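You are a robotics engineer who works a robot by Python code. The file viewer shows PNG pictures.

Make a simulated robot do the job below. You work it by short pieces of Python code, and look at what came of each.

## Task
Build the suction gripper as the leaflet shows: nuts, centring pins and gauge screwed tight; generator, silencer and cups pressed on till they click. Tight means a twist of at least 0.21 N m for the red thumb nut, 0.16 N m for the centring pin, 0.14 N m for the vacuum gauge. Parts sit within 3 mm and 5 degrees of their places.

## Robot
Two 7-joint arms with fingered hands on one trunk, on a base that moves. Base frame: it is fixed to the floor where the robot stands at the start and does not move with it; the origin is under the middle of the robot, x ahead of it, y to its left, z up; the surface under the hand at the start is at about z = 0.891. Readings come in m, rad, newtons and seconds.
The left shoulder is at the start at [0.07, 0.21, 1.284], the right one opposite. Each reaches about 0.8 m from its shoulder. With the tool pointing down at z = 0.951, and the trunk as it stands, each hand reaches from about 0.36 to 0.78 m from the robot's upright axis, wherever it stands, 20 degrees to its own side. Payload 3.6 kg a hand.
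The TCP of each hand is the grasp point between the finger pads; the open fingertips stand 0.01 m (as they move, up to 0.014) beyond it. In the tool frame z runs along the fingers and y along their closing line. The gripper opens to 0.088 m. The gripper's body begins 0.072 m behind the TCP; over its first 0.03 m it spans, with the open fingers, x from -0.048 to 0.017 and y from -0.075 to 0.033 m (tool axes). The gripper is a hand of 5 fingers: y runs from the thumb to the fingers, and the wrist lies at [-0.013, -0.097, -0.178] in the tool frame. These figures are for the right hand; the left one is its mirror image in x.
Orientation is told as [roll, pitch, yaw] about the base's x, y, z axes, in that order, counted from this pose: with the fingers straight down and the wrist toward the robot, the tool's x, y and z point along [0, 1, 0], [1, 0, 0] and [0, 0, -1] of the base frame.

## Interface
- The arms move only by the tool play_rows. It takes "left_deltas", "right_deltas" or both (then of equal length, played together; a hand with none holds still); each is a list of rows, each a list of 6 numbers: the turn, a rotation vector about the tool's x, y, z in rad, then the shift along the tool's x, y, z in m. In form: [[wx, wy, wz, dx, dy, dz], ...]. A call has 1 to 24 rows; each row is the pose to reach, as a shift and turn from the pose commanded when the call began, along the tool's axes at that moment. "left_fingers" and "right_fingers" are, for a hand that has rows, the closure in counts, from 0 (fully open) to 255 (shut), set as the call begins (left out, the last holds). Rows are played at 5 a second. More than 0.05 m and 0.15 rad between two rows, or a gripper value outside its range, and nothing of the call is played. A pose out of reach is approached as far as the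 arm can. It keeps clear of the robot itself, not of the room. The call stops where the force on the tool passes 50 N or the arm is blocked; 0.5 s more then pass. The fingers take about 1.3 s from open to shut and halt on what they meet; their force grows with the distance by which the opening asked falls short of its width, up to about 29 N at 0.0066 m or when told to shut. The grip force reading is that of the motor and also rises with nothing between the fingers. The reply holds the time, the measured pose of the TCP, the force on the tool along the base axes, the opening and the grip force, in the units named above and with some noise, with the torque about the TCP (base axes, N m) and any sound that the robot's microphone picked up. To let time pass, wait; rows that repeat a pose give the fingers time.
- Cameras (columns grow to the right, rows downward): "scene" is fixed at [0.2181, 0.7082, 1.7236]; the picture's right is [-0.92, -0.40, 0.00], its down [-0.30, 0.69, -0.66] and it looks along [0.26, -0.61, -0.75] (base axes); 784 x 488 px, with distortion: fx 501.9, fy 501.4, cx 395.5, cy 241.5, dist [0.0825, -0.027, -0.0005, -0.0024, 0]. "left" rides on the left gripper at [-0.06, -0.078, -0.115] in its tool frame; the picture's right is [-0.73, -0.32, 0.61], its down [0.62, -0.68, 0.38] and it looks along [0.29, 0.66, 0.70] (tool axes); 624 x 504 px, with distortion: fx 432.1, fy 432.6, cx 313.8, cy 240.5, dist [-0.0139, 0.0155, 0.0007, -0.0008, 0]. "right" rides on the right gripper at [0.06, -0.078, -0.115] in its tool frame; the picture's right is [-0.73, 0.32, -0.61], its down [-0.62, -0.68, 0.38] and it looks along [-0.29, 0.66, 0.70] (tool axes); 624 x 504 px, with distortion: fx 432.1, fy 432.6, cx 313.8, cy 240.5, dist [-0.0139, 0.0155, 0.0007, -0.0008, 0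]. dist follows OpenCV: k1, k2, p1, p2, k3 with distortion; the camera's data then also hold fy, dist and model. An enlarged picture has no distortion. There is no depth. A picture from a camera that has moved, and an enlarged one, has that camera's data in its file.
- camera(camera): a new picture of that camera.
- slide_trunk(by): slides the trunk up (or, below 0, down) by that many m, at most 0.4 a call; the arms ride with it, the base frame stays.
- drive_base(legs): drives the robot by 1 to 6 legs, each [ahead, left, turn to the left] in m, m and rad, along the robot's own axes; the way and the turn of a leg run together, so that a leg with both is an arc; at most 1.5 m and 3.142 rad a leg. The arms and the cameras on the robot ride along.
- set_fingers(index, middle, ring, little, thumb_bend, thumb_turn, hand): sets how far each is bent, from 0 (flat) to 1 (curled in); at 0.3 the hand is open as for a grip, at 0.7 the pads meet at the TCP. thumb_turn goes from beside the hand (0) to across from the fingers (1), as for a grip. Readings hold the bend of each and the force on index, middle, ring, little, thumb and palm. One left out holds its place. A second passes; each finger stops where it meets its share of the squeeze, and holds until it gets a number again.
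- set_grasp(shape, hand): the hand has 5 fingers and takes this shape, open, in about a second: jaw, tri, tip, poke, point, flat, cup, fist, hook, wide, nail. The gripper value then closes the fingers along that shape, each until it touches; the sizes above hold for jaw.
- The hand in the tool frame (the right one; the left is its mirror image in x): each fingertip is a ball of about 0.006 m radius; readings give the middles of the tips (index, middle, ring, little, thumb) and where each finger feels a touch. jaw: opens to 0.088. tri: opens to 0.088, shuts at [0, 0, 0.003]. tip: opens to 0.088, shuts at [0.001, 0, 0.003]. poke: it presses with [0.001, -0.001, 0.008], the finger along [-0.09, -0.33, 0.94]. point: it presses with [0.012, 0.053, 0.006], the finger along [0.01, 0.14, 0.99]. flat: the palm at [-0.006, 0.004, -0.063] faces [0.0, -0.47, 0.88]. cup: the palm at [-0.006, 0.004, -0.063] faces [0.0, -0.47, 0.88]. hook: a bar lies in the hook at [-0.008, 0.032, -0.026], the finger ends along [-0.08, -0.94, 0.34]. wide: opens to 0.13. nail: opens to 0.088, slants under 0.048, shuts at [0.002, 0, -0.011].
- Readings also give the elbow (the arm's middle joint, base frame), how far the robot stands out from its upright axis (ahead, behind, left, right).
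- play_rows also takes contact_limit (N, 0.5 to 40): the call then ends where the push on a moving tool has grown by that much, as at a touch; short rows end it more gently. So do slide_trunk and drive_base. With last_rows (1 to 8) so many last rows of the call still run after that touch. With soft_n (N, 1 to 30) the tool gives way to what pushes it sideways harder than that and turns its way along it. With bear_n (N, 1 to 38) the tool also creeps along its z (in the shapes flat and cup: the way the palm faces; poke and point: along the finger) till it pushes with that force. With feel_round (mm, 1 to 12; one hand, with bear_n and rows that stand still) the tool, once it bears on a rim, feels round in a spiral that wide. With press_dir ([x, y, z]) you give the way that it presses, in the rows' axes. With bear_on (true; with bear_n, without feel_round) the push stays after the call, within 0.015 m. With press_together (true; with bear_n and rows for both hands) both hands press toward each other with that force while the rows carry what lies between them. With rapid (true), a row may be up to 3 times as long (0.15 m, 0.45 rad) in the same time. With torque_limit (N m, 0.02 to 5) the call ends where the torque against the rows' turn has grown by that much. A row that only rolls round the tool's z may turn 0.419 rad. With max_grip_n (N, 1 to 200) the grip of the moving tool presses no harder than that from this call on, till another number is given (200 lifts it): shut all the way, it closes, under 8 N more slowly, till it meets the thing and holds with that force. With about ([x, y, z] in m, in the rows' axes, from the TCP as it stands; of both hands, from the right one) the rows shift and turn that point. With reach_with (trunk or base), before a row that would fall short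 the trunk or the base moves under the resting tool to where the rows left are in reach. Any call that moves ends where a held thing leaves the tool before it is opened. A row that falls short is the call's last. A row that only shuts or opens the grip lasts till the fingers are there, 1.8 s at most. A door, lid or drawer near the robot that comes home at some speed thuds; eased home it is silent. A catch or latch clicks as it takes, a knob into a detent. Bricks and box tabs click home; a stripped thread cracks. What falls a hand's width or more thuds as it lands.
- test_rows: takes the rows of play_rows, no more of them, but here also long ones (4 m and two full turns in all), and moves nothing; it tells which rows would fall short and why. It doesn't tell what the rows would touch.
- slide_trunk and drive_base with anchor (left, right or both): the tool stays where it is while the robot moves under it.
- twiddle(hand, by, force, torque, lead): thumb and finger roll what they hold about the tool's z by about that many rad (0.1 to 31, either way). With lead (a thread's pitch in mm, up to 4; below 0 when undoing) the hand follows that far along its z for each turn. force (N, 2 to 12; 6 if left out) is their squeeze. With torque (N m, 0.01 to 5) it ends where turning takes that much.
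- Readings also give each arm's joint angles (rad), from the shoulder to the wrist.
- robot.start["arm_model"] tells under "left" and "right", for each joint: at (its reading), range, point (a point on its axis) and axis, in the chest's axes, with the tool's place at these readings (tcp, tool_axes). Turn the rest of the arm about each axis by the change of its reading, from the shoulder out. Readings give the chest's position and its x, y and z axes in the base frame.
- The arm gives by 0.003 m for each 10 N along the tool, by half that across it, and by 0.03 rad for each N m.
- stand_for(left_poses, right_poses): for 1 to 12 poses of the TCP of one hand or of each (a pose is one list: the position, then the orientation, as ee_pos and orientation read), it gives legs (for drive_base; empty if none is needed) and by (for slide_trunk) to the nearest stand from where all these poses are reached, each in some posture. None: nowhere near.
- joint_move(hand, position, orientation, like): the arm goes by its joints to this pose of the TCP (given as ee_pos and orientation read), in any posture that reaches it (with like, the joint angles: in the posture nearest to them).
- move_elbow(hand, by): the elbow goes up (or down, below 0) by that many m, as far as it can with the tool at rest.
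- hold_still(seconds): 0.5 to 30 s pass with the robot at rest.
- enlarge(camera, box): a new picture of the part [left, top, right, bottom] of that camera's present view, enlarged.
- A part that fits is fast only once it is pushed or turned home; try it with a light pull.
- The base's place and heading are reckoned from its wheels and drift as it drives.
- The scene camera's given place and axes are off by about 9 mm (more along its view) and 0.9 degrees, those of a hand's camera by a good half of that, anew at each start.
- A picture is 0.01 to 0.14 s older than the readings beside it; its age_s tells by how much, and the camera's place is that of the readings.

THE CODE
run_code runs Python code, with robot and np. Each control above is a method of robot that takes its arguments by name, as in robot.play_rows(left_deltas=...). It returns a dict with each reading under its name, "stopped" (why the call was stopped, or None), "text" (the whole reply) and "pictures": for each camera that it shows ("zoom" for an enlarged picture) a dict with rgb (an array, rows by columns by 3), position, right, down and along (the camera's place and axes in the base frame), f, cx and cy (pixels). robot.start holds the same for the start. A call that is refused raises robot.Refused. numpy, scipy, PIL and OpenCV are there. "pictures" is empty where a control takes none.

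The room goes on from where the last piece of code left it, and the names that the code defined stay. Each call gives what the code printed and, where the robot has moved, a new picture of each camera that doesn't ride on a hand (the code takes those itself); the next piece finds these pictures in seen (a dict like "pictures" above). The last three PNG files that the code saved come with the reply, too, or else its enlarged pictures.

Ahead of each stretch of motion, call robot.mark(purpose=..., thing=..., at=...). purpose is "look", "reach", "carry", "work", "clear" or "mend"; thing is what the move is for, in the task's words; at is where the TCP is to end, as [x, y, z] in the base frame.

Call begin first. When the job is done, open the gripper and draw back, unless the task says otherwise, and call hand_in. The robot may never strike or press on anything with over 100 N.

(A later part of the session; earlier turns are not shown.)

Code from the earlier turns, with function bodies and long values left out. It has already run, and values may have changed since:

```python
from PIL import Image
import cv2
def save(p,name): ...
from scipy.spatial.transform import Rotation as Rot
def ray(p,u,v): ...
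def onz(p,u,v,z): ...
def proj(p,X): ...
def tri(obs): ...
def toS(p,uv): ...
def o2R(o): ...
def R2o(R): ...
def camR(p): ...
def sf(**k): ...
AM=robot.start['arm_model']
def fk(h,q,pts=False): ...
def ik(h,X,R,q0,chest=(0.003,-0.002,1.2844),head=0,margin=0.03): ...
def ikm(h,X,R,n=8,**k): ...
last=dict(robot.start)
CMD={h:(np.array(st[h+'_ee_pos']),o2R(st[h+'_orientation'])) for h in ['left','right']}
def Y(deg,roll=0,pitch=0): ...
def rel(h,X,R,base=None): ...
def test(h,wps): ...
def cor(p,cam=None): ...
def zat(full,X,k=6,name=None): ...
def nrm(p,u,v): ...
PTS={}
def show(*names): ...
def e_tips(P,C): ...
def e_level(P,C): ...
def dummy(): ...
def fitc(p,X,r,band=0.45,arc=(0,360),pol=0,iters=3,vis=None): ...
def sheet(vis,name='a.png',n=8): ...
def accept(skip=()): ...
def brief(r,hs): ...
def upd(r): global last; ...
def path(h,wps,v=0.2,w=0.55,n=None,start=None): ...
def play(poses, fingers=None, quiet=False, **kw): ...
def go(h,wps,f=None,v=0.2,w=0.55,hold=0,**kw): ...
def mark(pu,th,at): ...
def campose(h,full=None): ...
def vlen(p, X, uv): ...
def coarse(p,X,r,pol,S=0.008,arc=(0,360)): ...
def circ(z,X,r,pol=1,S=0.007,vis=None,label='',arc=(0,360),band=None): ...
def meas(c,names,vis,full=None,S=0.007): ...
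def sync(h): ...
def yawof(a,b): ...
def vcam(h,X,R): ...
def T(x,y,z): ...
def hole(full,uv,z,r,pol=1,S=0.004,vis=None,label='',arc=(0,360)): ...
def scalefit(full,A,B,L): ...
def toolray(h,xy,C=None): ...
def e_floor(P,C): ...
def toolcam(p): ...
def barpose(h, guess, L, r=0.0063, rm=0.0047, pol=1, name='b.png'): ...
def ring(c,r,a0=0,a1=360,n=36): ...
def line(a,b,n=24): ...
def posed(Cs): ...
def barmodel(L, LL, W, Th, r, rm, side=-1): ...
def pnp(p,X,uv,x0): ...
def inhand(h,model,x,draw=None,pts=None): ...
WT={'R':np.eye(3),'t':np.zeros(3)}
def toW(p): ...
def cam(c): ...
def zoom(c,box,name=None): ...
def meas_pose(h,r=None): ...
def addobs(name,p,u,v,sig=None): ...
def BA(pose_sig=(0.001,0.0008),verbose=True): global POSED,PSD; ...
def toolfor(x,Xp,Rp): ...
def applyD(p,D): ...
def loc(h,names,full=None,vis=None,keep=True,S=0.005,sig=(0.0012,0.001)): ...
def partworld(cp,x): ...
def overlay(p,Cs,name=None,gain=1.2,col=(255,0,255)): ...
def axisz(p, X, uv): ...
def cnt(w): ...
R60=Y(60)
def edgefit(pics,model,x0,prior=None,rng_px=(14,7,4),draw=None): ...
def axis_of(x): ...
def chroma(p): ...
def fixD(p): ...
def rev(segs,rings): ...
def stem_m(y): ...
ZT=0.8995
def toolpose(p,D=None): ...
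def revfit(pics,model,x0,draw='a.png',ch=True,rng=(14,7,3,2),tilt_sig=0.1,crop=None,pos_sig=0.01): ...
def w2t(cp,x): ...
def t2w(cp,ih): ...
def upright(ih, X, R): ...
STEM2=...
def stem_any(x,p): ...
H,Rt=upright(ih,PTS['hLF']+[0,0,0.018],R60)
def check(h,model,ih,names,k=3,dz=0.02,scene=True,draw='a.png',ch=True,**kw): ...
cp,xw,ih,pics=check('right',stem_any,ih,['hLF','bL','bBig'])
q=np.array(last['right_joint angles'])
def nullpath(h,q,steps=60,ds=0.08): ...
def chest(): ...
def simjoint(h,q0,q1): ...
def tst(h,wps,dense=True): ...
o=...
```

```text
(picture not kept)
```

```python
mark('mend','brass stem',H)
B=np.array([0.42,-0.31,1.10])
go('right',[(B,Rt)],v=0.2)
q=np.array(last['right_joint angles']); print(q)
for Xt in [B,H+[0,0,0.06]]:
  for q0 in [[1.7,0.6,-1.9,1.7,1.7,-0.7,0.0] if Xt is not B else q+[2.3,0,-2.3,0,0,0,0],[1.33,0.48,-1.29,1.61,1.34,-1.09,0.05]]:
    qt,e=ik('right',Xt,Rt,np.array(q0),chest=chest()); print(qt.round(2),e); simjoint('right',q,qt)
```

```text
t 143.7 stopped: None
 right pos [ 0.4159 -0.3105  1.1001] ori [ 0.5 -0.7 60. ] F [0.7, -0.1, -0.5] T [0.01, -0.02, 0.04] open 0.0051 grip 7.6 ff [6.4, 4.2, 0.1, 0.1, 6.5, 0.0]
  > right joints allow a turn about the tool's z of: [2.967, -1.571]
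  > right_touch: [[0.0057, 0.0071, 0.0028], [-0.005, 0.0035, 0.0032], -, -, [0.0008, -0.0049, 0.0021]]
[-0.648  1.555  0.632  2.039  1.96  -1.033 -0.698]
[ 1.64  1.56 -1.68  2.    1.98 -1.02 -0.72] 4.2621386860697624e-07
   [ 0.412 -0.308  1.101] [ 0. -0. 60.] elbow [ 0.1  -0.5   1.28]
   [ 0.413 -0.308  1.101] [ 0. -1. 60.] elbow [ 0.1  -0.5   1.28]
   [ 0.414 -0.307  1.1  ] [ 0. -1. 60.] elbow [ 0.1  -0.5   1.28]
   [ 0.415 -0.306  1.1  ] [ 0. -1. 60.] elbow [ 0.1  -0.5   1.28]
   [ 0.416 -0.306  1.1  ] [ 0. -1. 60.] elbow [ 0.1  -0.5   1.28]
   [ 0.418 -0.306  1.1  ] [ 0. -1. 60.] elbow [ 0.11 -0.5   1.28]
   [ 0.418 -0.307  1.1  ] [ 0. -1. 60.] elbow [ 0.11 -0.5   1.28]
   [ 0.419 -0.308  1.1  ] [ 0. -1. 60.] elbow [ 0.11 -0.5   1.28]
   [ 0.42 -0.31  1.1 ] [ 0. -1. 60.] elbow [ 0.11 -0.5   1.28]
[ 1.29  1.56 -1.31  2.    1.98 -1.02 -0.72] 1.043489534270852e-05
   [ 0.412 -0.308  1.101] [ 0. -0. 60.] elbow [ 0.1  -0.5   1.28]
   [ 0.413 -0.308  1.101] [ 0. -1. 60.] elbow [ 0.1  -0.5   1.28]
   [ 0.414 -0.308  1.1  ] [ 0. -1. 60.] elbow [ 0.1  -0.5   1.28]
   [ 0.415 -0.307  1.1  ] [ 0. -1. 60.] elbow [ 0.1  -0.5   1.28]
   [ 0.416 -0.307  1.1  ] [ 0. -1. 60.] elbow [ 0.1  -0.5   1.28]
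   [ 0.417 -0.307  1.1  ] [ 0. -1. 60.] elbow [ 0.11 -0.5   1.28]
   [ 0.418 -0.308  1.1  ] [ 0. -1. 60.] elbow [ 0.11 -0.5   1.28]
   [ 0.419 -0.309  1.1  ] [ 0. -1. 60.] elbow [ 0.11 -0.5   1.28]
   [ 0.42 -0.31  1.1 ] [ 0. -1. 60.] elbow [ 0.11 -0.5   1.28]
[ 1.75  0.47 -1.86  1.61  1.69 -0.7   0.08] 9.29465653654534e-07
   [ 0.412 -0.308  1.101] [ 0. -0. 60.] elbow [ 0.1  -0.5   1.28]
   [ 0.423 -0.316  1.082] [ 6. -7. 49.] elbow [ 0.09 -0.5   1.24]
   [ 0.443 -0.291  1.063] [ 14. -12.  42.] elbow [ 0.1  -0.49  1.2 ]
   [ 0.47  -0.236  1.052] [ 22. -16.  39.] elbow [ 0.13 -0.47  1.16]
   [ 0.495 -0.162  1.055] [ 27. -18.  41.] elbow [ 0.19 -0.45  1.15]
   [ 0.51  -0.082  1.068] [ 27. -17.  46.] elbow [ 0.25 -0.42  1.16]
   [ 0.516 -0.016  1.08 ] [ 23. -14.  53.] elbow [ 0.3  -0.38  1.19]
   [0.524 0.023 1.087] [14. -8. 59.] elbow [ 0.34 -0.35  1.25]
   [0.55  0.024 1.096] [ 0. -1. 60.] elbow [ 0.36 -0.31  1.33]
[ 1.34  0.47 -1.29  1.61  1.34 -1.09  0.05] 6.988602169769552e-08
   [ 0.412 -0.308  1.101] [ 0. -0. 60.] elbow [ 0.1  -0.5   1.28]
   [ 0.419 -0.329  1.082] [ 4. -4. 50.] elbow [ 0.08 -0.5   1.24]
   [ 0.433 -0.321  1.059] [ 9. -7. 43.] elbow [ 0.09 -0.49  1.2 ]
   [ 0.456 -0.286  1.04 ] [15. -9. 40.] elbow [ 0.11 -0.48  1.16]
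   [ 0.483 -0.23   1.032] [ 19. -11.  40.] elbow [ 0.16 -0.45  1.13]
   [ 0.509 -0.16   1.038] [ 20. -11.  44.] elbow [ 0.21 -0.42  1.13]
   [ 0.528 -0.087  1.054] [18. -9. 50.] elbow [ 0.27 -0.39  1.14]
   [ 0.54  -0.023  1.075] [11. -6. 56.] elbow [ 0.32 -0.35  1.17]
   [0.55  0.024 1.096] [ 0. -1. 60.] elbow [ 0.35 -0.31  1.23]
at 144 s; pictures: scene
```

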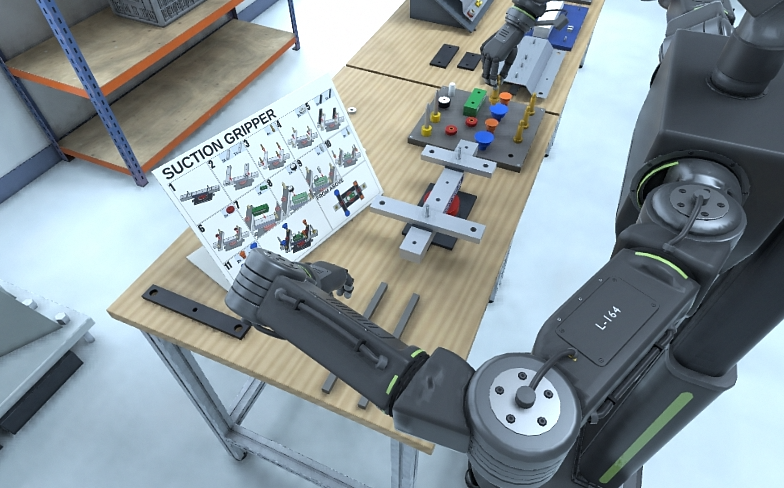

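```python
r=upd(robot.joint_move(hand='right',position=last['right_ee_pos'],orientation=last['right_orientation'],like=[1.55,1.555,-1.57,2.04,1.96,-1.03,-0.7])); brief(r,['right']); print(r['right_joint angles'])
sync('right'); H,Rt=upright(ih,PTS['hLF']+[0,0,0.018],R60)
wps=[([0.51,-0.07,1.085],Rt),(H+[-0.005,-0.008,0.025],Rt),(H,Rt)]
t=tst('right',wps); print(t)
if 'every' in t:
    mark('carry','brass stem',H-[0,0,0.018])
    go('right',wps,v=0.2,hold=1); print(last['right_joint angles'])
    cp,xw,ih,pics=check('right',stem_any,ih,['bL','bBig','hLN']); print(PTS['hLF']); save(cam('right'),'b.png')
```

```text
t 146.9 stopped: None
 right pos [ 0.4162 -0.31    1.0996] ori [ 0.6 -0.5 60.1] F [0.0, 0.3, -0.9] T [0.01, -0.01, -0.01] open 0.0060 grip 8.1 ff [6.8, 4.1, 0.0, 0.0, 6.5, 0.0]
  > right_touch: [[0.0044, 0.0071, 0.0031], [-0.0051, 0.0044, 0.0031], -, -, [0.0008, -0.004, 0.0016]]
[-0.646, 1.567, 0.627, 2.032, 1.97, -1.028, -0.7]
every row is in reach
t 151.8 stopped: stopped in row 12 (right hand): the arm was blocked; the commanded pose is now the measured one
 right pos [ 0.5278 -0.0213  1.0775] ori [ 0.1 -2.5 59.8] F [0.1, -0.1, -1.2] T [-0.03, 0.02, -0.01] open 0.0051 grip 7.6 ff [6.9, 3.3, 0.0, 0.0, 6.2, 0.0]
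  > right joints allow a turn about the tool's z of: [0.0, 0.0]
  > stops so far: 1
  > stopped in row 12 (right hand): the arm was blocked; the commanded pose is now the measured one
  > right_touch: [[0.0052, 0.007, 0.0024], [-0.0042, 0.0037, 0.0031], -, -, [0.0009, -0.0059, 0.0009]]
[-1.173, 2.578, 0.972, 1.792, 1.794, -0.454, 0.065]
r bL d [0.7 1.3] r 4.40 res 0.01  | bBig out | hLN out | 
loc right 1 D [-0.2 -0.3 -0.2 -0.7  0.8 -0.4] res 0.8 tool [ 0.5307 -0.0188  1.0779] [-0.06 -2.45 59.98]
part [ 0.5296 -0.017   1.0366] tilt [-0.   0.2] in hand [ 0.002  -0.0008  0.0414] [ 0.0007  0.045  -0.999 ]
[0.5486 0.0259 0.9769]
at 152 s; pictures: scene, a.png, b.png
```

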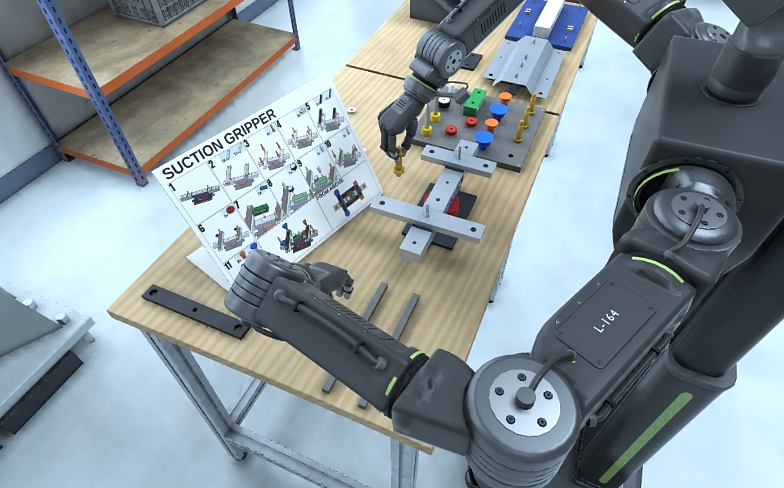

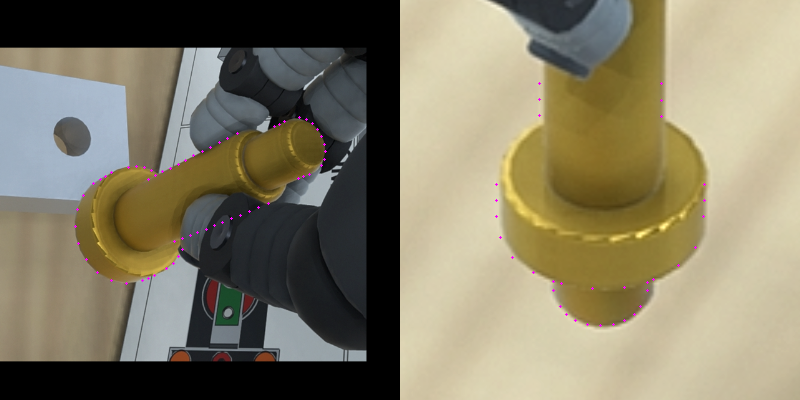

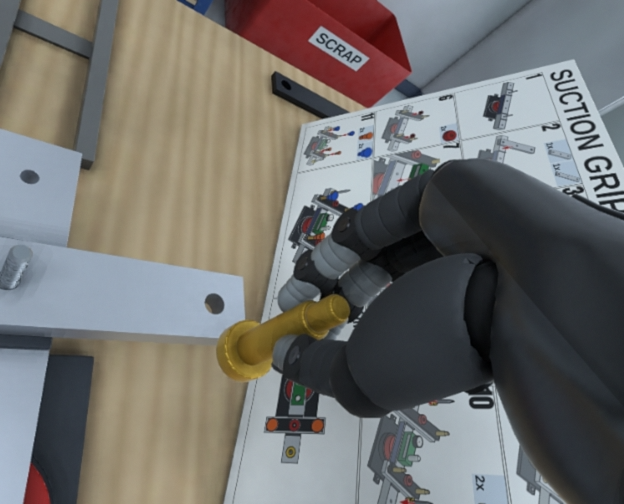

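```python
res=[]
for yw_ in [45,60,80]:
  for bx in [0.38,0.42,0.46,0.5]:
    for by_ in [-0.22,-0.27,-0.32,-0.37,-0.42]:
      for bz in [1.06,1.10]:
        qq,e=ik('right',[bx,by_,bz],Y(yw_),np.array([-0.7,1.6,0.65,2.0,1.9,-1,-0.7]),chest=chest())
        if e>1e-3: continue
        o=nullpath('right',qq,steps=40)[1]; k=0
        while k<len(o)-1 and o[k+1][2]>0.03: k+=1
        res.append((round(o[k][0][0],2),yw_,bx,by_,bz,round(qq[0],2),round(qq[1],2),round(o[k][0][1],2),round(o[k][1][2]-o[0][1][2],3)))
res.sort(reverse=True)
for r_ in res[:25]: print([float(a) for a in r_])
```

```text
[-0.02, 45.0, 0.42, -0.32, 1.1, -0.67, 1.49, 1.22, -0.068]
[-0.04, 60.0, 0.38, -0.27, 1.1, -0.67, 1.48, 1.21, -0.071]
[-0.06, 45.0, 0.42, -0.32, 1.06, -0.73, 1.49, 1.08, -0.105]
[-0.08, 60.0, 0.42, -0.37, 1.1, -0.66, 1.51, 1.36, -0.036]
[-0.08, 60.0, 0.42, -0.37, 1.06, -0.71, 1.52, 1.25, -0.065]
[-0.11, 60.0, 0.38, -0.27, 1.06, -0.74, 1.49, 1.12, -0.096]
[-0.13, 80.0, 0.38, -0.32, 1.1, -0.66, 1.52, 1.42, -0.023]
[-0.13, 80.0, 0.38, -0.32, 1.06, -0.72, 1.53, 1.33, -0.047]
[-0.14, 60.0, 0.42, -0.42, 1.06, -0.7, 1.5, 1.3, -0.048]
[-0.14, 45.0, 0.38, -0.27, 1.1, -0.68, 1.42, 1.18, -0.065]
[-0.15, 45.0, 0.42, -0.37, 1.06, -0.73, 1.42, 1.11, -0.08]
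[-0.16, 45.0, 0.42, -0.37, 1.1, -0.68, 1.42, 1.23, -0.05]
[-0.19, 45.0, 0.38, -0.27, 1.06, -0.74, 1.41, 1.07, -0.09]
[-0.21, 60.0, 0.42, -0.32, 1.1, -0.67, 1.57, 2.18, 0.153]
[-0.21, 45.0, 0.38, -0.22, 1.1, -0.68, 1.6, 2.43, 0.209]
[-0.22, 45.0, 0.42, -0.42, 1.06, -0.72, 1.39, 1.17, -0.059]
[-0.23, 60.0, 0.42, -0.42, 1.1, -0.65, 1.49, 1.42, -0.019]
[-0.24, 80.0, 0.38, -0.27, 1.1, -0.69, 1.62, 2.2, 0.146]
[-0.24, 60.0, 0.38, -0.22, 1.1, -0.68, 1.65, 2.32, 0.172]
[-0.24, 45.0, 0.42, -0.27, 1.1, -0.68, 1.61, 2.32, 0.182]
[-0.25, 45.0, 0.46, -0.42, 1.1, -0.68, 1.59, 2.07, 0.119]
[-0.26, 45.0, 0.42, -0.42, 1.1, -0.67, 1.39, 1.27, -0.034]
[-0.27, 45.0, 0.46, -0.37, 1.1, -0.69, 1.61, 2.14, 0.132]
[-0.28, 60.0, 0.38, -0.32, 1.1, -0.68, 1.38, 1.25, -0.038]
[-0.29, 60.0, 0.42, -0.27, 1.1, -0.7, 1.68, 2.23, 0.141]
at 152 s; pictures: none, as the robot has not moved
```

```python
mark('mend','brass stem',H)
CMD['right']=meas_pose('right'); B=np.array([0.43,-0.31,1.14])
r=go('right',[(B,R60)],v=0.2)
q=np.array(last['right_joint angles']); print(q)
H,Rt=upright(ih,PTS['hLF']+[0,0,0.018],R60); Xt=H*[1,1,0]+[-0.005,0.0,1.14]
qt,e=ik('right',Xt,Rt,np.array([1.75,0.47,-1.86,1.61,1.69,-0.7,0.08]),chest=chest()); print(qt.round(2),e); simjoint('right',q,qt)
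qt2,e=ik('right',Xt,Rt,np.array([1.34,0.47,-1.29,1.61,1.34,-1.09,0.05]),chest=chest()); print(qt2.round(2),e); simjoint('right',q,qt2)
```

```text
t 154.3 stopped: None
 right pos [ 0.428  -0.3151  1.1395] ori [-0.3 -0.5 60. ] F [0.4, -0.3, 0.1] T [-0.02, 0.0, 0.0] open 0.0050 grip 8.0 ff [6.6, 2.9, 0.0, 0.0, 6.1, 0.0]
  > right joints allow a turn about the tool's z of: [2.618, -1.047]
  > stops so far: 1
  > right_touch: [[0.0067, 0.0063, 0.0031], [-0.0047, 0.0046, 0.003], -, -, [0.0018, -0.0058, 0.002]]
[-0.606  1.618  0.716  1.977  2.04  -1.119 -0.677]
[ 1.84  0.5  -1.81  1.66  1.74 -0.76  0.09] 4.968728037461255e-07
   [ 0.427 -0.314  1.141] [-0. -1. 60.] elbow [ 0.11 -0.5   1.29]
   [ 0.435 -0.33   1.124] [ 5. -7. 48.] elbow [ 0.1  -0.5   1.25]
   [ 0.453 -0.311  1.104] [ 13. -13.  41.] elbow [ 0.1  -0.5   1.21]
   [ 0.48  -0.26   1.092] [ 21. -17.  38.] elbow [ 0.14 -0.48  1.17]
   [ 0.506 -0.187  1.096] [ 26. -19.  40.] elbow [ 0.19 -0.46  1.16]
   [ 0.521 -0.105  1.11 ] [ 27. -19.  46.] elbow [ 0.25 -0.43  1.17]
   [ 0.525 -0.032  1.125] [ 22. -16.  53.] elbow [ 0.3  -0.39  1.21]
   [0.527 0.015 1.133] [ 13. -10.  59.] elbow [ 0.34 -0.36  1.27]
   [0.545 0.024 1.14 ] [ 0. -3. 60.] elbow [ 0.35 -0.32  1.34]
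[ 1.41  0.49 -1.24  1.66  1.39 -1.15  0.09] 4.953775874263215e-07
   [ 0.427 -0.314  1.141] [-0. -1. 60.] elbow [ 0.11 -0.5   1.29]
   [ 0.431 -0.341  1.123] [ 3. -4. 49.] elbow [ 0.09 -0.5   1.25]
   [ 0.443 -0.338  1.099] [ 9. -8. 42.] elbow [ 0.1  -0.5   1.21]
   [ 0.464 -0.306  1.079] [ 15. -10.  39.] elbow [ 0.12 -0.48  1.17]
   [ 0.492 -0.249  1.071] [ 19. -12.  39.] elbow [ 0.16 -0.46  1.14]
   [ 0.518 -0.177  1.078] [ 21. -12.  43.] elbow [ 0.22 -0.43  1.13]
   [ 0.535 -0.1    1.096] [ 18. -11.  49.] elbow [ 0.27 -0.4   1.15]
   [ 0.542 -0.03   1.119] [11. -8. 56.] elbow [ 0.32 -0.36  1.19]
   [0.545 0.024 1.14 ] [ 0. -3. 60.] elbow [ 0.36 -0.32  1.24]
at 154 s; pictures: scene
```

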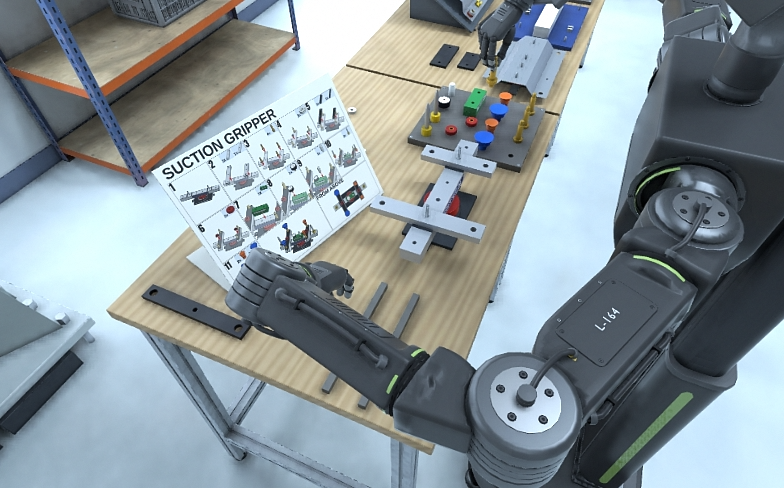

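```python
def unW(X,R): return [float(a) for a in WT['R'].T@(np.array(X)-WT['t'])],[float(a) for a in R2o(WT['R'].T@R)]
qt,e=ik('right',Xt,Rt,np.array([1.95,0.47,-2.0,1.66,1.85,-0.62,0.07]),chest=chest()); P_,O_=unW(Xt-[0,0,0.005],Rt)
try:
    r=upd(robot.joint_move(hand='right',position=P_,orientation=O_,like=[float(a) for a in qt])); brief(r,['right']); print(r['right_joint angles'])
    sync('right')
    if r['right_joint angles'][0]>0 and not r['stopped']:
        cp,xw,ih,pics=check('right',stem_any,ih,['bL','hLF'])
        CMD['right']=cp; H,Rt=upright(ih,PTS['hLF']+[0,0,0.018],R60)
        mark('carry','brass stem',H-[0,0,0.018])
        go('right',[(H,Rt)],v=0.12,hold=1)
        cp,xw,ih,pics=check('right',stem_any,ih,['bL']); print(PTS['hLF']); save(cam('right'),'b.png')
except robot.Refused as e: print('refused',e)
```

```text
refused it found no way there; nothing moved
at 154 s; pictures: scene
```

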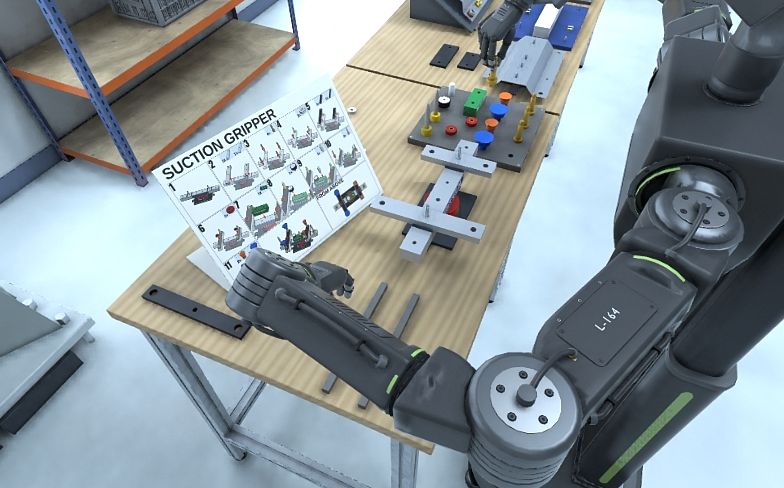

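```python
sync('right')
go('right',[([0.41,-0.335,1.035],Y(45))],v=0.15); print(last['right_joint angles'],last['right_elbow'])
r=upd(robot.move_elbow(hand='right',by=-0.12)); brief(r,['right']); print(r['right_joint angles'],r['right_elbow'])
sync('right')
wps=[([0.47,-0.26,1.07],Y(50)),([0.52,-0.1,1.08],Rt),(H+[-0.005,-0.008,0.025],Rt),(H,Rt)]
print(tst('right',wps))
```

```text
t 156.0 stopped: None
 right pos [ 0.4097 -0.3378  1.0331] ori [ 0.1  0.3 44.8] F [0.9, -0.2, 0.2] T [-0.01, 0.0, 0.01] open 0.0048 grip 6.2 ff [5.2, 2.7, 0.0, 0.0, 4.4, 0.0]
  > right joints allow a turn about the tool's z of: [2.967, -2.618]
  > stops so far: 1
  > right_touch: [[0.0063, 0.0072, 0.003], [-0.0039, 0.0028, 0.004], -, -, [0.0021, -0.006, 0.002]]
[-0.803, 1.428, 0.67, 2.082, 1.682, -0.908, -0.456] [0.0709, -0.5082, 1.2368]
t 157.4 stopped: None
 right pos [ 0.4095 -0.3366  1.0338] ori [ 0.1  0.3 44.8] F [-0.5, -0.4, -0.9] T [-0.03, 0.04, -0.02] open 0.0041 grip 5.2 ff [5.4, 3.3, 0.0, 0.1, 4.3, 0.0]
  > stops so far: 1
  > right_touch: [[0.0054, 0.0077, 0.0027], [-0.0048, 0.0041, 0.0043], -, -, [0.002, -0.0061, 0.0036]]
[-0.173, 1.028, 0.342, 2.084, 1.436, -1.36, -0.463] [0.0748, -0.4684, 1.1197]
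every row is in reach
at 157 s; pictures: scene
```

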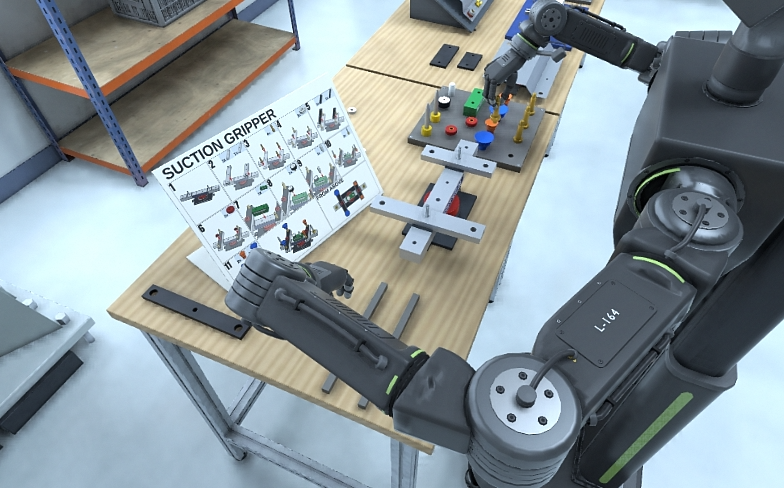

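```python
cp,xw,ih,pics=check('right',stem_any,ih,['riv3','hSN'],scene=False); CMD['right']=cp
mark('carry','brass stem',H-[0,0,0.018])
r=go('right',[([0.47,-0.28,1.06],Y(47)),([0.51,-0.2,1.078],Y(52))],v=0.15); print(r['right_joint angles'])
if r['right_joint angles'][0]>0.2 and not r['stopped']:
    H,Rt=upright(ih,PTS['hLF']+[0,0,0.018],R60)
    go('right',[([0.535,-0.05,1.075],Rt),(H+[-0.003,-0.008,0.02],Rt),(H,Rt)],v=0.18,hold=1); print(last['right_joint angles'])
    cp,xw,ih,pics=check('right',stem_any,ih,['bL']); print(PTS['hLF']); save(cam('right'),'b.png')
```

```text
riv3 out | r hSN d [ 0.7 -1.2] r 6.46 res 0.05  | 
loc right 1 D [ 0.3 -0.3  0.  -0.6 -0.8 -0.6] res 0.8 tool [ 0.4116 -0.3325  1.0345] [-0.05  0.53 44.89]
part [ 0.4099 -0.3321  0.9916] tilt [3.5 2.4] in hand [ 0.0015 -0.0005  0.043 ] [-0.0135  0.0638 -0.9979]
t 159.7 stopped: None
 right pos [ 0.5073 -0.2042  1.0775] ori [-0.1  0.1 51.8] F [-0.3, -0.7, 0.2] T [-0.02, 0.02, 0.03] open 0.0041 grip 7.6 ff [6.7, 3.5, 0.0, 0.0, 6.3, 0.0]
  > right joints allow a turn about the tool's z of: [2.443, -1.396]
  > stops so far: 1
  > right_touch: [[0.0059, 0.0068, 0.0033], [-0.0053, 0.0031, 0.0037], -, -, [0.001, -0.0065, 0.0033]]
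[0.887, 1.028, -0.761, 1.916, 1.431, -1.227, -0.192]
t 161.9 stopped: None
 right pos [0.545  0.0213 1.0386] ori [-0.6 -3.6 59.8] F [-0.4, 0.3, -0.4] T [0.02, 0.04, 0.03] open 0.0041 grip 8.0 ff [6.7, 3.5, 0.0, 0.1, 6.2, 0.0]
  > right joints allow a turn about the tool's z of: [2.443, -1.222]
  > stops so far: 1
  > right_touch: [[0.0062, 0.0071, 0.003], [-0.0041, 0.0036, 0.0031], -, -, [0.0011, -0.006, 0.0043]]
[1.038, 0.449, -1.052, 1.67, 1.101, -1.141, -0.014]
bL out | 
loc right 0 D [0. 0. 0. 0. 0. 0.] res 0.0 tool [0.547  0.0232 1.0374] [-0.71 -3.68 59.9 ]
part [0.5472 0.0256 0.9966] tilt [-2.1 -1.1] in hand [ 0.0015 -0.0005  0.0408] [ 0.0092  0.0294 -0.9995]
[0.5486 0.0259 0.9769]
at 162 s; pictures: scene, a.png, b.png
```

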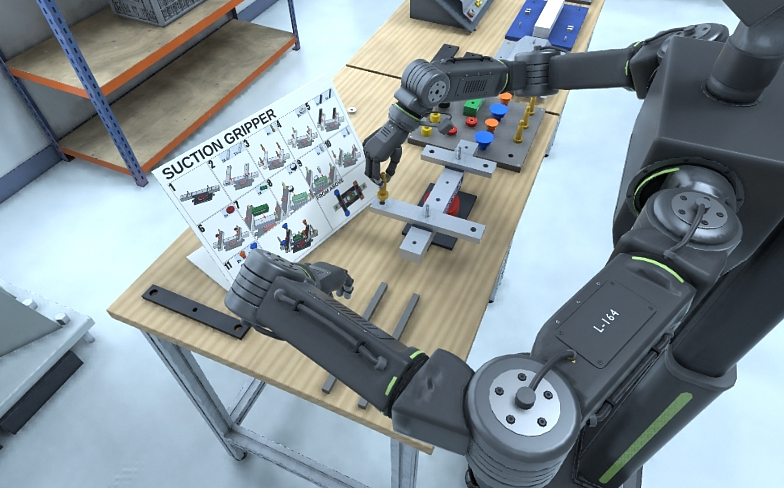

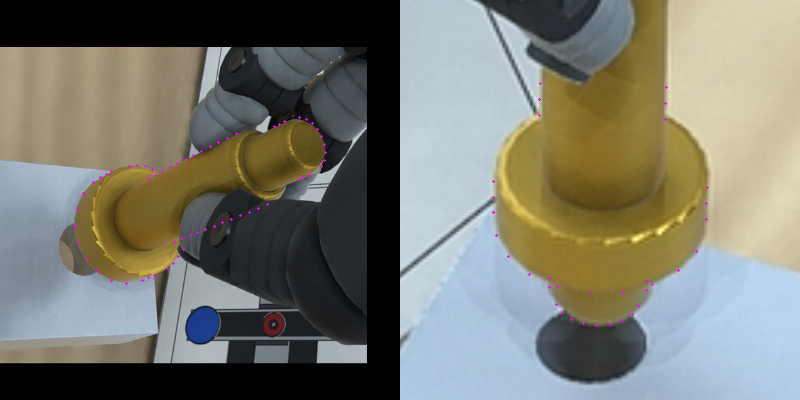

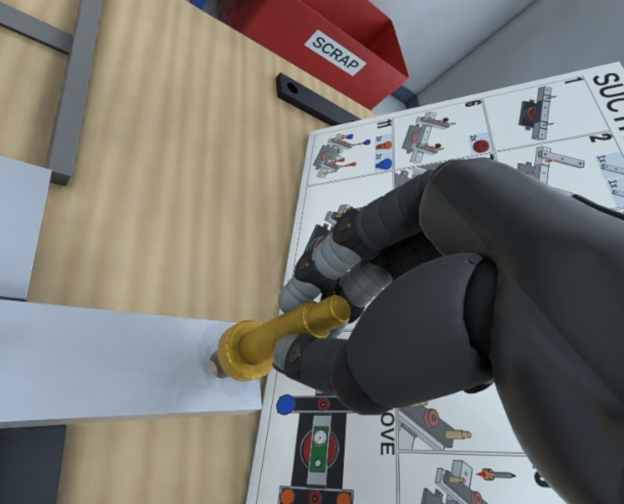

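```python
def nearring(c,r,p,a0=-70,a1=70,n=18):
    e=p['position']-np.array(c); a=np.degrees(np.arctan2(e[1],e[0])); return ring(c,r,a+a0,a+a1,n)
def refineD(z,static,D0=np.zeros(6),sig=(0.0012,0.001),rng=(10,5,2.5)):
    # shifts the static world outline instead of the camera, then gives the camera's correction
    q=cor(z); Rc=camR(q); o=q['position']; Cs=static(q)
    def m(D): Rm=Rc@Rot.from_rotvec(-D[:3]).as_matrix()@Rc.T; return [(C-o-Rc@D[3:])@Rm.T+o for C in Cs]
    return edgefit([q],m,D0,prior=lambda D:np.r_[D[:3]/sig[0],D[3:]/sig[1]]*0.7,rng_px=rng)
def check(h,model,ih,names=(),static=None,k=3,dz=0.02,scene=True,draw='a.png',ch=True,**kw):
    full=cam(h); D=np.zeros(6)
    if names: _,D=loc(h,names,full)
    x0=t2w(toolpose(full,D),ih); z=zat(full,x0[:3]+[0,0,dz],k)
    if static: D=refineD(z,static,D); print('D',(D*1e3).round(1))
    cp=toolpose(full,D); x0=t2w(cp,ih); pics=[applyD(cor(z),D)]
    if scene: pics.append(cor(zat(cam('scene'),x0[:3],6)))
    xw=revfit(pics,model,x0,draw=None,ch=ch,**kw); ih=w2t(cp,xw)
    if draw:
        ts=[]
        for p in pics:
            Cs=model(xw,p); S=static(p) if static else []; uv=proj(p,np.vstack(Cs+S[:1])); c=(uv.max(0)+uv.min(0))/2; hw=max((uv.max(0)-uv.min(0)).max()*0.62,60); k=200/hw
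            q=dict(p); q['rgb']=cv2.warpAffine(p['rgb'],np.array([[k,0,200-k*c[0]],[0,k,200-k*c[1]]]),(400,400),flags=cv2.INTER_LINEAR)
            q.update(f=p['f']*k,cx=(p['cx']-c[0])*k+200,cy=(p['cy']-c[1])*k+200); q['rgb']=overlay(q,[C[::2] for C in Cs]); ts.append(overlay(q,S,gain=1,col=(0,255,0)))
        Image.fromarray(np.hstack(ts)).save(draw)
    print('part',xw[:3],'tilt',np.degrees(xw[3:5]).round(1),'in hand',ih[0],ih[1]); return cp,xw,ih,pics
def holestatic(n,other,r=0.00635):
    c=PTS[n]; d=PTS[other]-c; d/=np.linalg.norm(d); s=np.cross([0,0,1],d); sg=np.sign(d[0])
    return lambda p:[nearring(c,r,p,-75,75),line(c+0.019*s+d*0.004*(sg<0)-0.018*d*(sg>0),c+0.019*s+d*0.03,14),line(c-0.019*s-d*0.018,c-0.019*s+d*0.03,14)]
cp,xw,ih,pics=check('right',stem_any,ih,static=holestatic('hLF','hLN'),k=2.5,dz=0.01); print(xw[:3]-0.012*axis_of(xw)-PTS['hLF'])
```

```text
D [-0.2  0.1 -0.  -0.3  0.5  2.7]
part [0.5498 0.027  0.9921] tilt [-0.6 -0.6] in hand [0.0009 0.0005 0.0433] [-0.0089  0.0494 -0.9987]
[0.0014 0.0013 0.0033]
at 162 s; pictures: a.png
```

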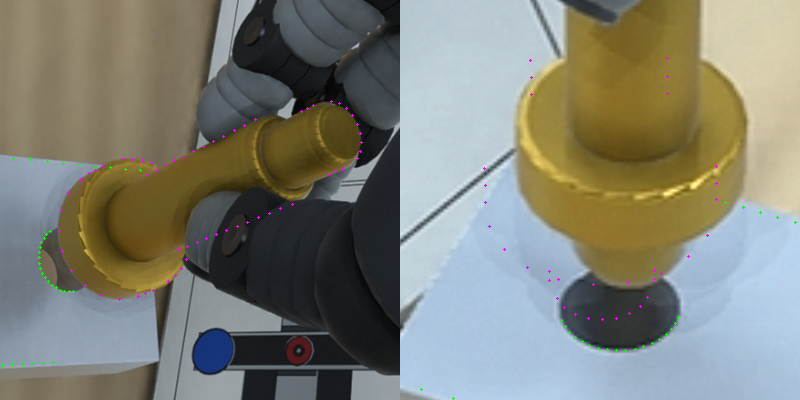

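```python
def both(p):
    q=dict(p); q['rgb']=np.concatenate([chroma(p)['rgb'],0.5*p['rgb'].mean(2,keepdims=True)],2); return q
def tiles(pics,Cf,Sf_,name):
    ts=[]
    for p in pics:
        Cs=Cf(p); S=Sf_(p); uv=proj(p,np.vstack(Cs+S[:1])); c=(uv.max(0)+uv.min(0))/2; hw=max((uv.max(0)-uv.min(0)).max()*0.62,60); k=200/hw
        q=dict(p); q['rgb']=cv2.warpAffine(p['rgb'],np.array([[k,0,200-k*c[0]],[0,k,200-k*c[1]]]),(400,400),flags=cv2.INTER_LINEAR)
        q.update(f=p['f']*k,cx=(p['cx']-c[0])*k+200,cy=(p['cy']-c[1])*k+200); q['rgb']=overlay(q,[C[::2] for C in Cs]); ts.append(overlay(q,S,gain=1,col=(0,255,0)))
    Image.fromarray(np.hstack(ts)).save(name)
def check(h,model,ih,names=(),static=None,k=3,dz=0.02,scene=True,draw='a.png',rng=(10,5,3,2),tilt_sig=0.03,pos_sig=0.002,prep=both,other=None):
    full=cam(h); D0=np.zeros(6); sig=np.r_[[0.0012]*3,[0.001]*3]
    if names:
        _,D0=loc(h,names,full)
    x0=t2w(toolpose(full,D0),ih); z=cor(zat(full,x0[:3]+[0,0,dz],k)); pics=[z]; Rc=camR(z); o=z['position']
    if scene: pics.append(cor(zat(cam('scene'),x0[:3],6)))
    if other: pics.append(other(x0))
    st_=static or (lambda p:[])
    def m(x,p):
        Cs=model(x[:5],p)
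        if p['cam']!=h: return Cs
        D=x[5:]; Rm=Rc@Rot.from_rotvec(-D[:3]).as_matrix()@Rc.T; return [(C-o-Rc@D[3:])@Rm.T+o for C in Cs+st_(p)]
    def prior(x):
        a,b=w2t(toolpose(full,x[5:]),x[:5]); return np.r_[(a-ih[0])/pos_sig,(b-ih[1])/tilt_sig,(x[5:]-D0)/sig*(2.5 if names else 1)]
    P=[prep(p) for p in pics]
    for p in P:
        if p['cam']=='scene': p['sc']=1.3
    x=edgefit(P,m,np.r_[x0,D0],prior=prior,rng_px=rng); D=x[5:]; xw=x[:5]; cp=toolpose(full,D); ih2=w2t(cp,xw); pics[0]=applyD(z,D)
    if draw: tiles(pics,lambda p:model(xw,p),st_,draw)
    print('D',(D*1e3).round(1),'part',xw[:3],'tilt',np.degrees(xw[3:5]).round(1),'in hand',ih2[0],ih2[1]); return cp,xw,ih2,pics
ih=(np.array([0.0015,-0.0005,0.0412]),np.array([0.005,0.035,-1]))
cp,xw,ih,pics=check('right',stem_any,ih,static=holestatic('hLF','hLN'),k=2.5,dz=0.01); print(xw[:3]-0.012*axis_of(xw)-PTS['hLF'])
```

```text
D [ 0.1  0.4 -0.1  0.5 -0.6 -1.2] part [0.5469 0.0257 0.9972] tilt [-1.3 -0.9] in hand [ 0.0015 -0.0003  0.0417] [-0.0005  0.0387 -0.9993]
[-0.0014  0.0001  0.0083]
at 162 s; pictures: a.png
```

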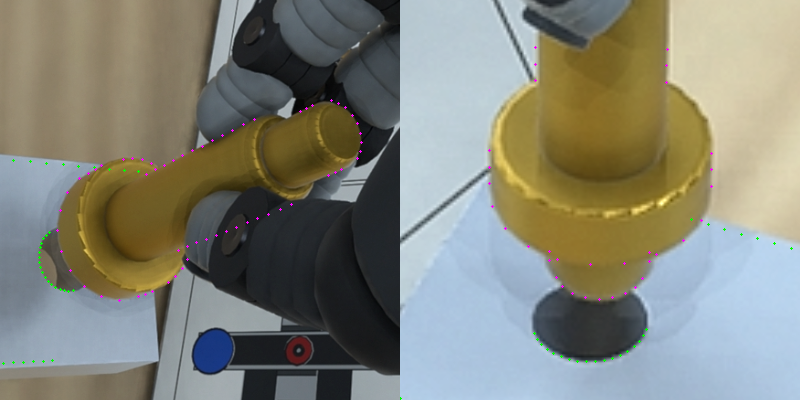

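```python
def descend(h,H,Rt,z0,z1,step=0.003,**kw):
    zs_=np.r_[z0-0.0005,np.arange(z0-0.002,z1+step*0.4,-step),z1]
    return play({h:[(H+[0,0,z],Rt) for z in zs_]},**kw)
CMD['right']=cp; H,Rt=upright(ih,PTS['hLF'],cp[1])
r=descend('right',H,Rt,xw[2]-PTS['hLF'][2],0.001,contact_limit=2)
z=zat(cam('scene'),PTS['hLF']+[0,0,0.01],6,'a.png'); cp2=campose('right'); print(t2w(cp2,ih)[:3]-PTS['hLF'])
```

```text
t 164.7 stopped: None
 right pos [0.549  0.0209 1.0194] ori [-0.1 -2.2 59.8] F [0.3, 0.7, -0.8] T [-0.01, -0.02, -0.02] open 0.0033 grip 8.0 ff [6.6, 3.3, 0.0, 0.1, 6.1, 0.1]
  > right joints allow a turn about the tool's z of: [2.443, -1.222]
  > stops so far: 1
  > right_touch: [[0.0056, 0.0061, 0.0031], [-0.0056, 0.003, 0.004], -, -, [0.0003, -0.0067, 0.0027]]
[0.0002 0.0005 0.0018]
at 165 s; pictures: scene, a.png
```

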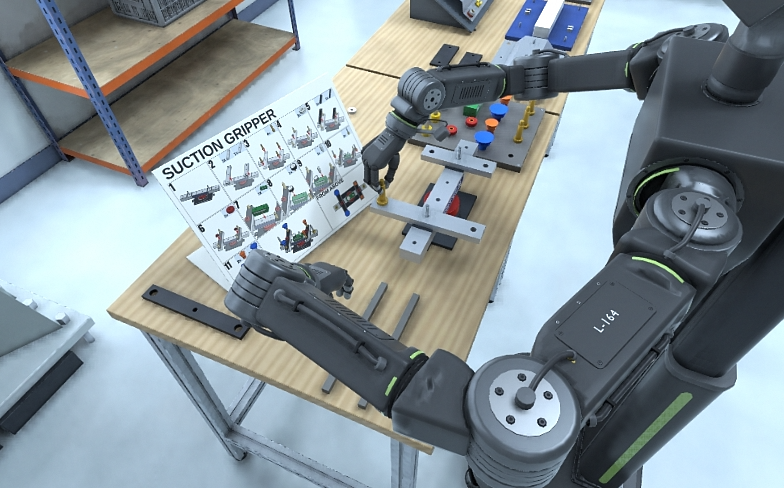

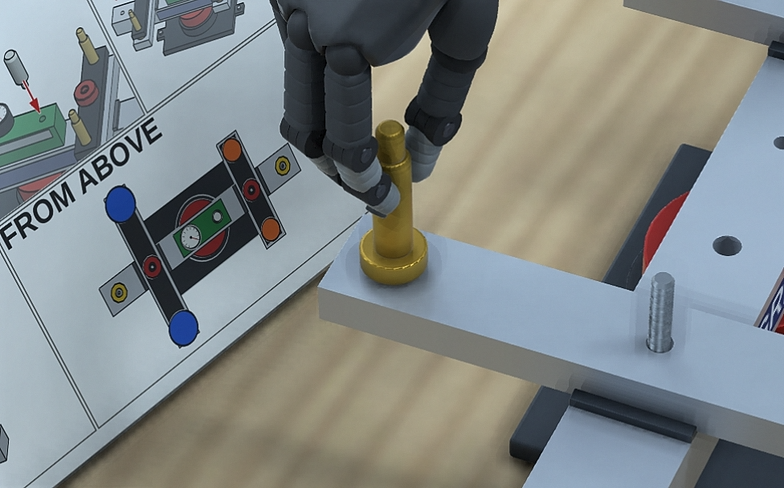

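```python
t0,R0_=CMD['right']
mark('clear','brass stem',t0+[0,0,0.05])
play({'right':[CMD['right']]*3},fingers={'right':cnt(0.042)},quiet=True)
G=PTS['st2']*[1,1,0]+[0,0,0.940]
mark('reach','brass stem',G)
go('right',[(t0+[0,0,0.042],R60),([0.52,-0.1,1.055],R60),([0.46,-0.28,1.02],R60),(G+[0.01,0.01,0.055],R60),(G+[0,0,0.04],R60)],v=0.22,hold=1); print(last['right_joint angles'],last['right_elbow'])
Sf=cam('scene'); zz=zat(Sf,PTS['hLF']+[-0.08,0,0.01],4,'b.png')
def standing(h,model,X0,names=(),k=3,dz=0.03,scene=True,draw='a.png',rng=(10,5,3,2),tilt=0.004,prep=both,zsig=0.0007):
    # a part that stands in the world: gives the tool's refined pose and the part's place
    full=cam(h); D0=np.zeros(6); sig=np.r_[[0.0012]*3,[0.001]*3]
    if names: _,D0=loc(h,names,full)
    x0=np.r_[X0,0,0]; z=cor(zat(full,x0[:3]+[0,0,dz],k)); pics=[z]; Rc=camR(z); o=z['position']
    if scene: pics.append(cor(zat(cam('scene'),x0[:3]+[0,0,dz],6)))
    def m(x,p):
        Cs=model(x[:5],p)
        if p['cam']!=h: return Cs
        D=x[5:]; Rm=Rc@Rot.from_rotvec(-D[:3]).as_matrix()@Rc.T; return [(C-o-Rc@D[3:])@Rm.T+o for C in Cs]
    P=[prep(p) for p in pics]
    for p in P:
        if p['cam']=='scene': p['sc']=1.3
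    x=edgefit(P,m,np.r_[x0,D0],prior=lambda x:np.r_[(x[:3]-x0[:3])/[0.001,0.001,zsig],x[3:5]/tilt,(x[5:]-D0)/sig*(2.5 if names else 1)],rng_px=rng)
    D=x[5:]; xw=x[:5]; cp=toolpose(full,D); pics[0]=applyD(z,D)
    if draw: tiles(pics,lambda p:model(xw,p),lambda p:[],draw)
    print('D',(D*1e3).round(1),'part',xw[:3],'d',((xw[:3]-X0)*1e3).round(1),'tilt',np.degrees(xw[3:5]).round(1),'tool',cp[0]); return cp,xw
cp,xs=standing('right',STEM2,np.r_[PTS['st2'][:2],ZT],['riv3','hSN'],scene=False)
```

```text
t 171.1 stopped: None
 right pos [ 0.3548 -0.4     0.978 ] ori [ 0.  -0.1 59.9] F [0.3, 0.7, -0.7] T [0.02, -0.04, -0.01] open 0.0416 grip 0.1 ff [0.1, 0.0, 0.0, 0.1, 0.0, 0.0]
  > right joints allow a turn about the tool's z of: [0.524, -0.698]
  > stops so far: 1
[0.632, 1.761, -1.171, 1.899, 2.32, -0.717, -1.377] [0.0636, -0.5052, 1.3095]
r riv3 d [-0.8 -0.6] r 3.47 res 0.07  | hSN out | 
loc right 1 D [ 0.1  0.2  0.1  0.6 -0.3  0.2] res 0.6 tool [ 0.3573 -0.3959  0.979 ] [-0.15 -0.16 60.06]
D [ 0.   0.2  0.   0.9 -0.3 -0.1] part [ 0.354  -0.3946  0.8984] d [ 0.1  0.9 -1.1] tilt [-0.1 -0.1] tool [ 0.3573 -0.3961  0.9794]
at 171 s; pictures: scene, b.png, a.png
```

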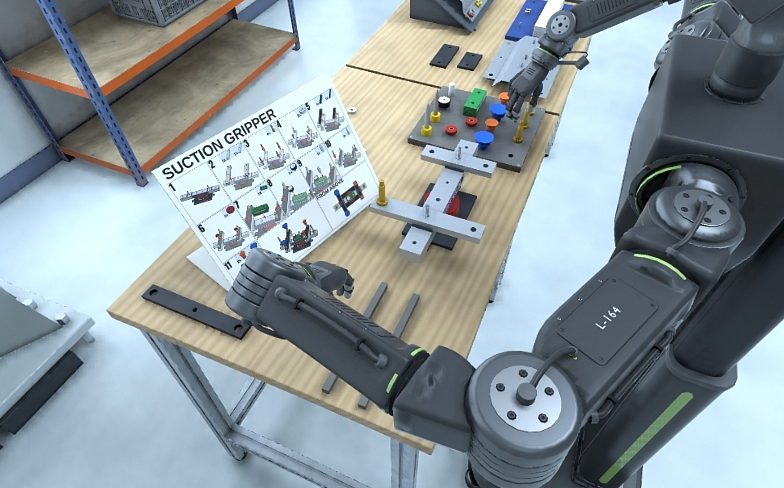

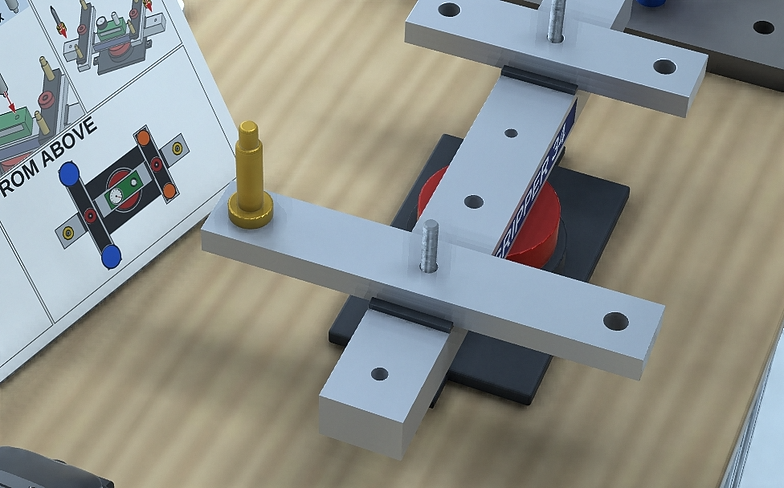

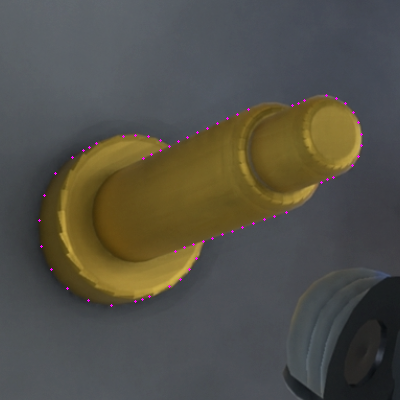

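```python
IH0=(np.array([0.0015,0.0,0.0412]),np.array([0.003,0.02,-1]))
def pick_stem(cp,xs,R=R60):
    CMD['right']=cp; G=xs[:3]+[0,0,0.041]-R@[0.0003,0.0005,0]
    go('right',[(G+[0,0,0.022],R),(G,R)],v=0.08,quiet=True)
    play({'right':[CMD['right']]*6},fingers={'right':255},max_grip_n=8)
    return G
G=pick_stem(cp,xs)
H,Rt=upright(IH0,PTS['hLN']+[0,0,0.019],R60)
wps=[(G+[0,0,0.03],R60),(G+[0.02,0.05,0.095],R60),([0.385,-0.22,1.07],R60),([0.365,-0.05,1.068],Rt),(H+[0,-0.008,0.018],Rt),(H,Rt)]
t=tst('right',wps); print(t)
if 'every' in t:
    mark('carry','brass stem',H-[0,0,0.018])
    play({'right':[(G+[0,0,z],R60) for z in [0.003,0.008,0.015]]},quiet=True)
    r=go('right',wps[1:],v=0.2,hold=1); print(last['right_joint angles'])
    cp,xw,ih,pics=check('right',stem_any,IH0,static=holestatic('hLN','hLF'),k=2.5,dz=0.01,rng=(20,10,5,3,2)); print(xw[:3]-0.012*axis_of(xw)-PTS['hLN'])
```

```text
t 176.2 stopped: None
 right pos [ 0.3494 -0.3978  0.939 ] ori [ 0.2  0.2 59.9] F [0.1, -0.1, 0.2] T [-0.02, -0.02, 0.02] open 0.0046 grip 8.0 ff [2.7, 5.4, 0.0, 0.1, 6.3, 0.1]
  > right joints allow a turn about the tool's z of: [0.524, -0.873]
  > stops so far: 1
  > right_mean force: [-0.08, -0.02, 0.19]
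  > right_touch: [[0.0039, 0.0023, 0.0028], [-0.0068, 0.0059, 0.0026], -, -, [-0.0008, -0.0061, 0.002]]
every row is in reach
t 181.3 stopped: None
 right pos [0.3468 0.0169 1.0377] ori [ 0.3 -0.9 59.9] F [0.3, -0.3, -1.1] T [0.02, 0.01, -0.03] open 0.0042 grip 5.4 ff [2.0, 5.7, 0.1, 0.1, 5.2, 0.0]
  > right joints allow a turn about the tool's z of: [2.094, -3.491]
  > stops so far: 1
  > right_touch: [[0.0029, 0.0017, 0.0017], [-0.0056, 0.0057, 0.0026], -, -, [-0.0016, -0.0071, 0.0019]]
[1.157, 0.672, -1.415, 2.407, 0.867, -1.204, 0.689]
D [-0.2 -0.1  0.   0.4  0.5 -0.7] part [0.351  0.0204 1.001 ] tilt [-6.6 -1.9] in hand [-0.0018  0.0021  0.0368] [ 0.0874 -0.0716 -0.9936]
[ 0.0036 -0.0021  0.0122]
at 181 s; pictures: scene, a.png
```

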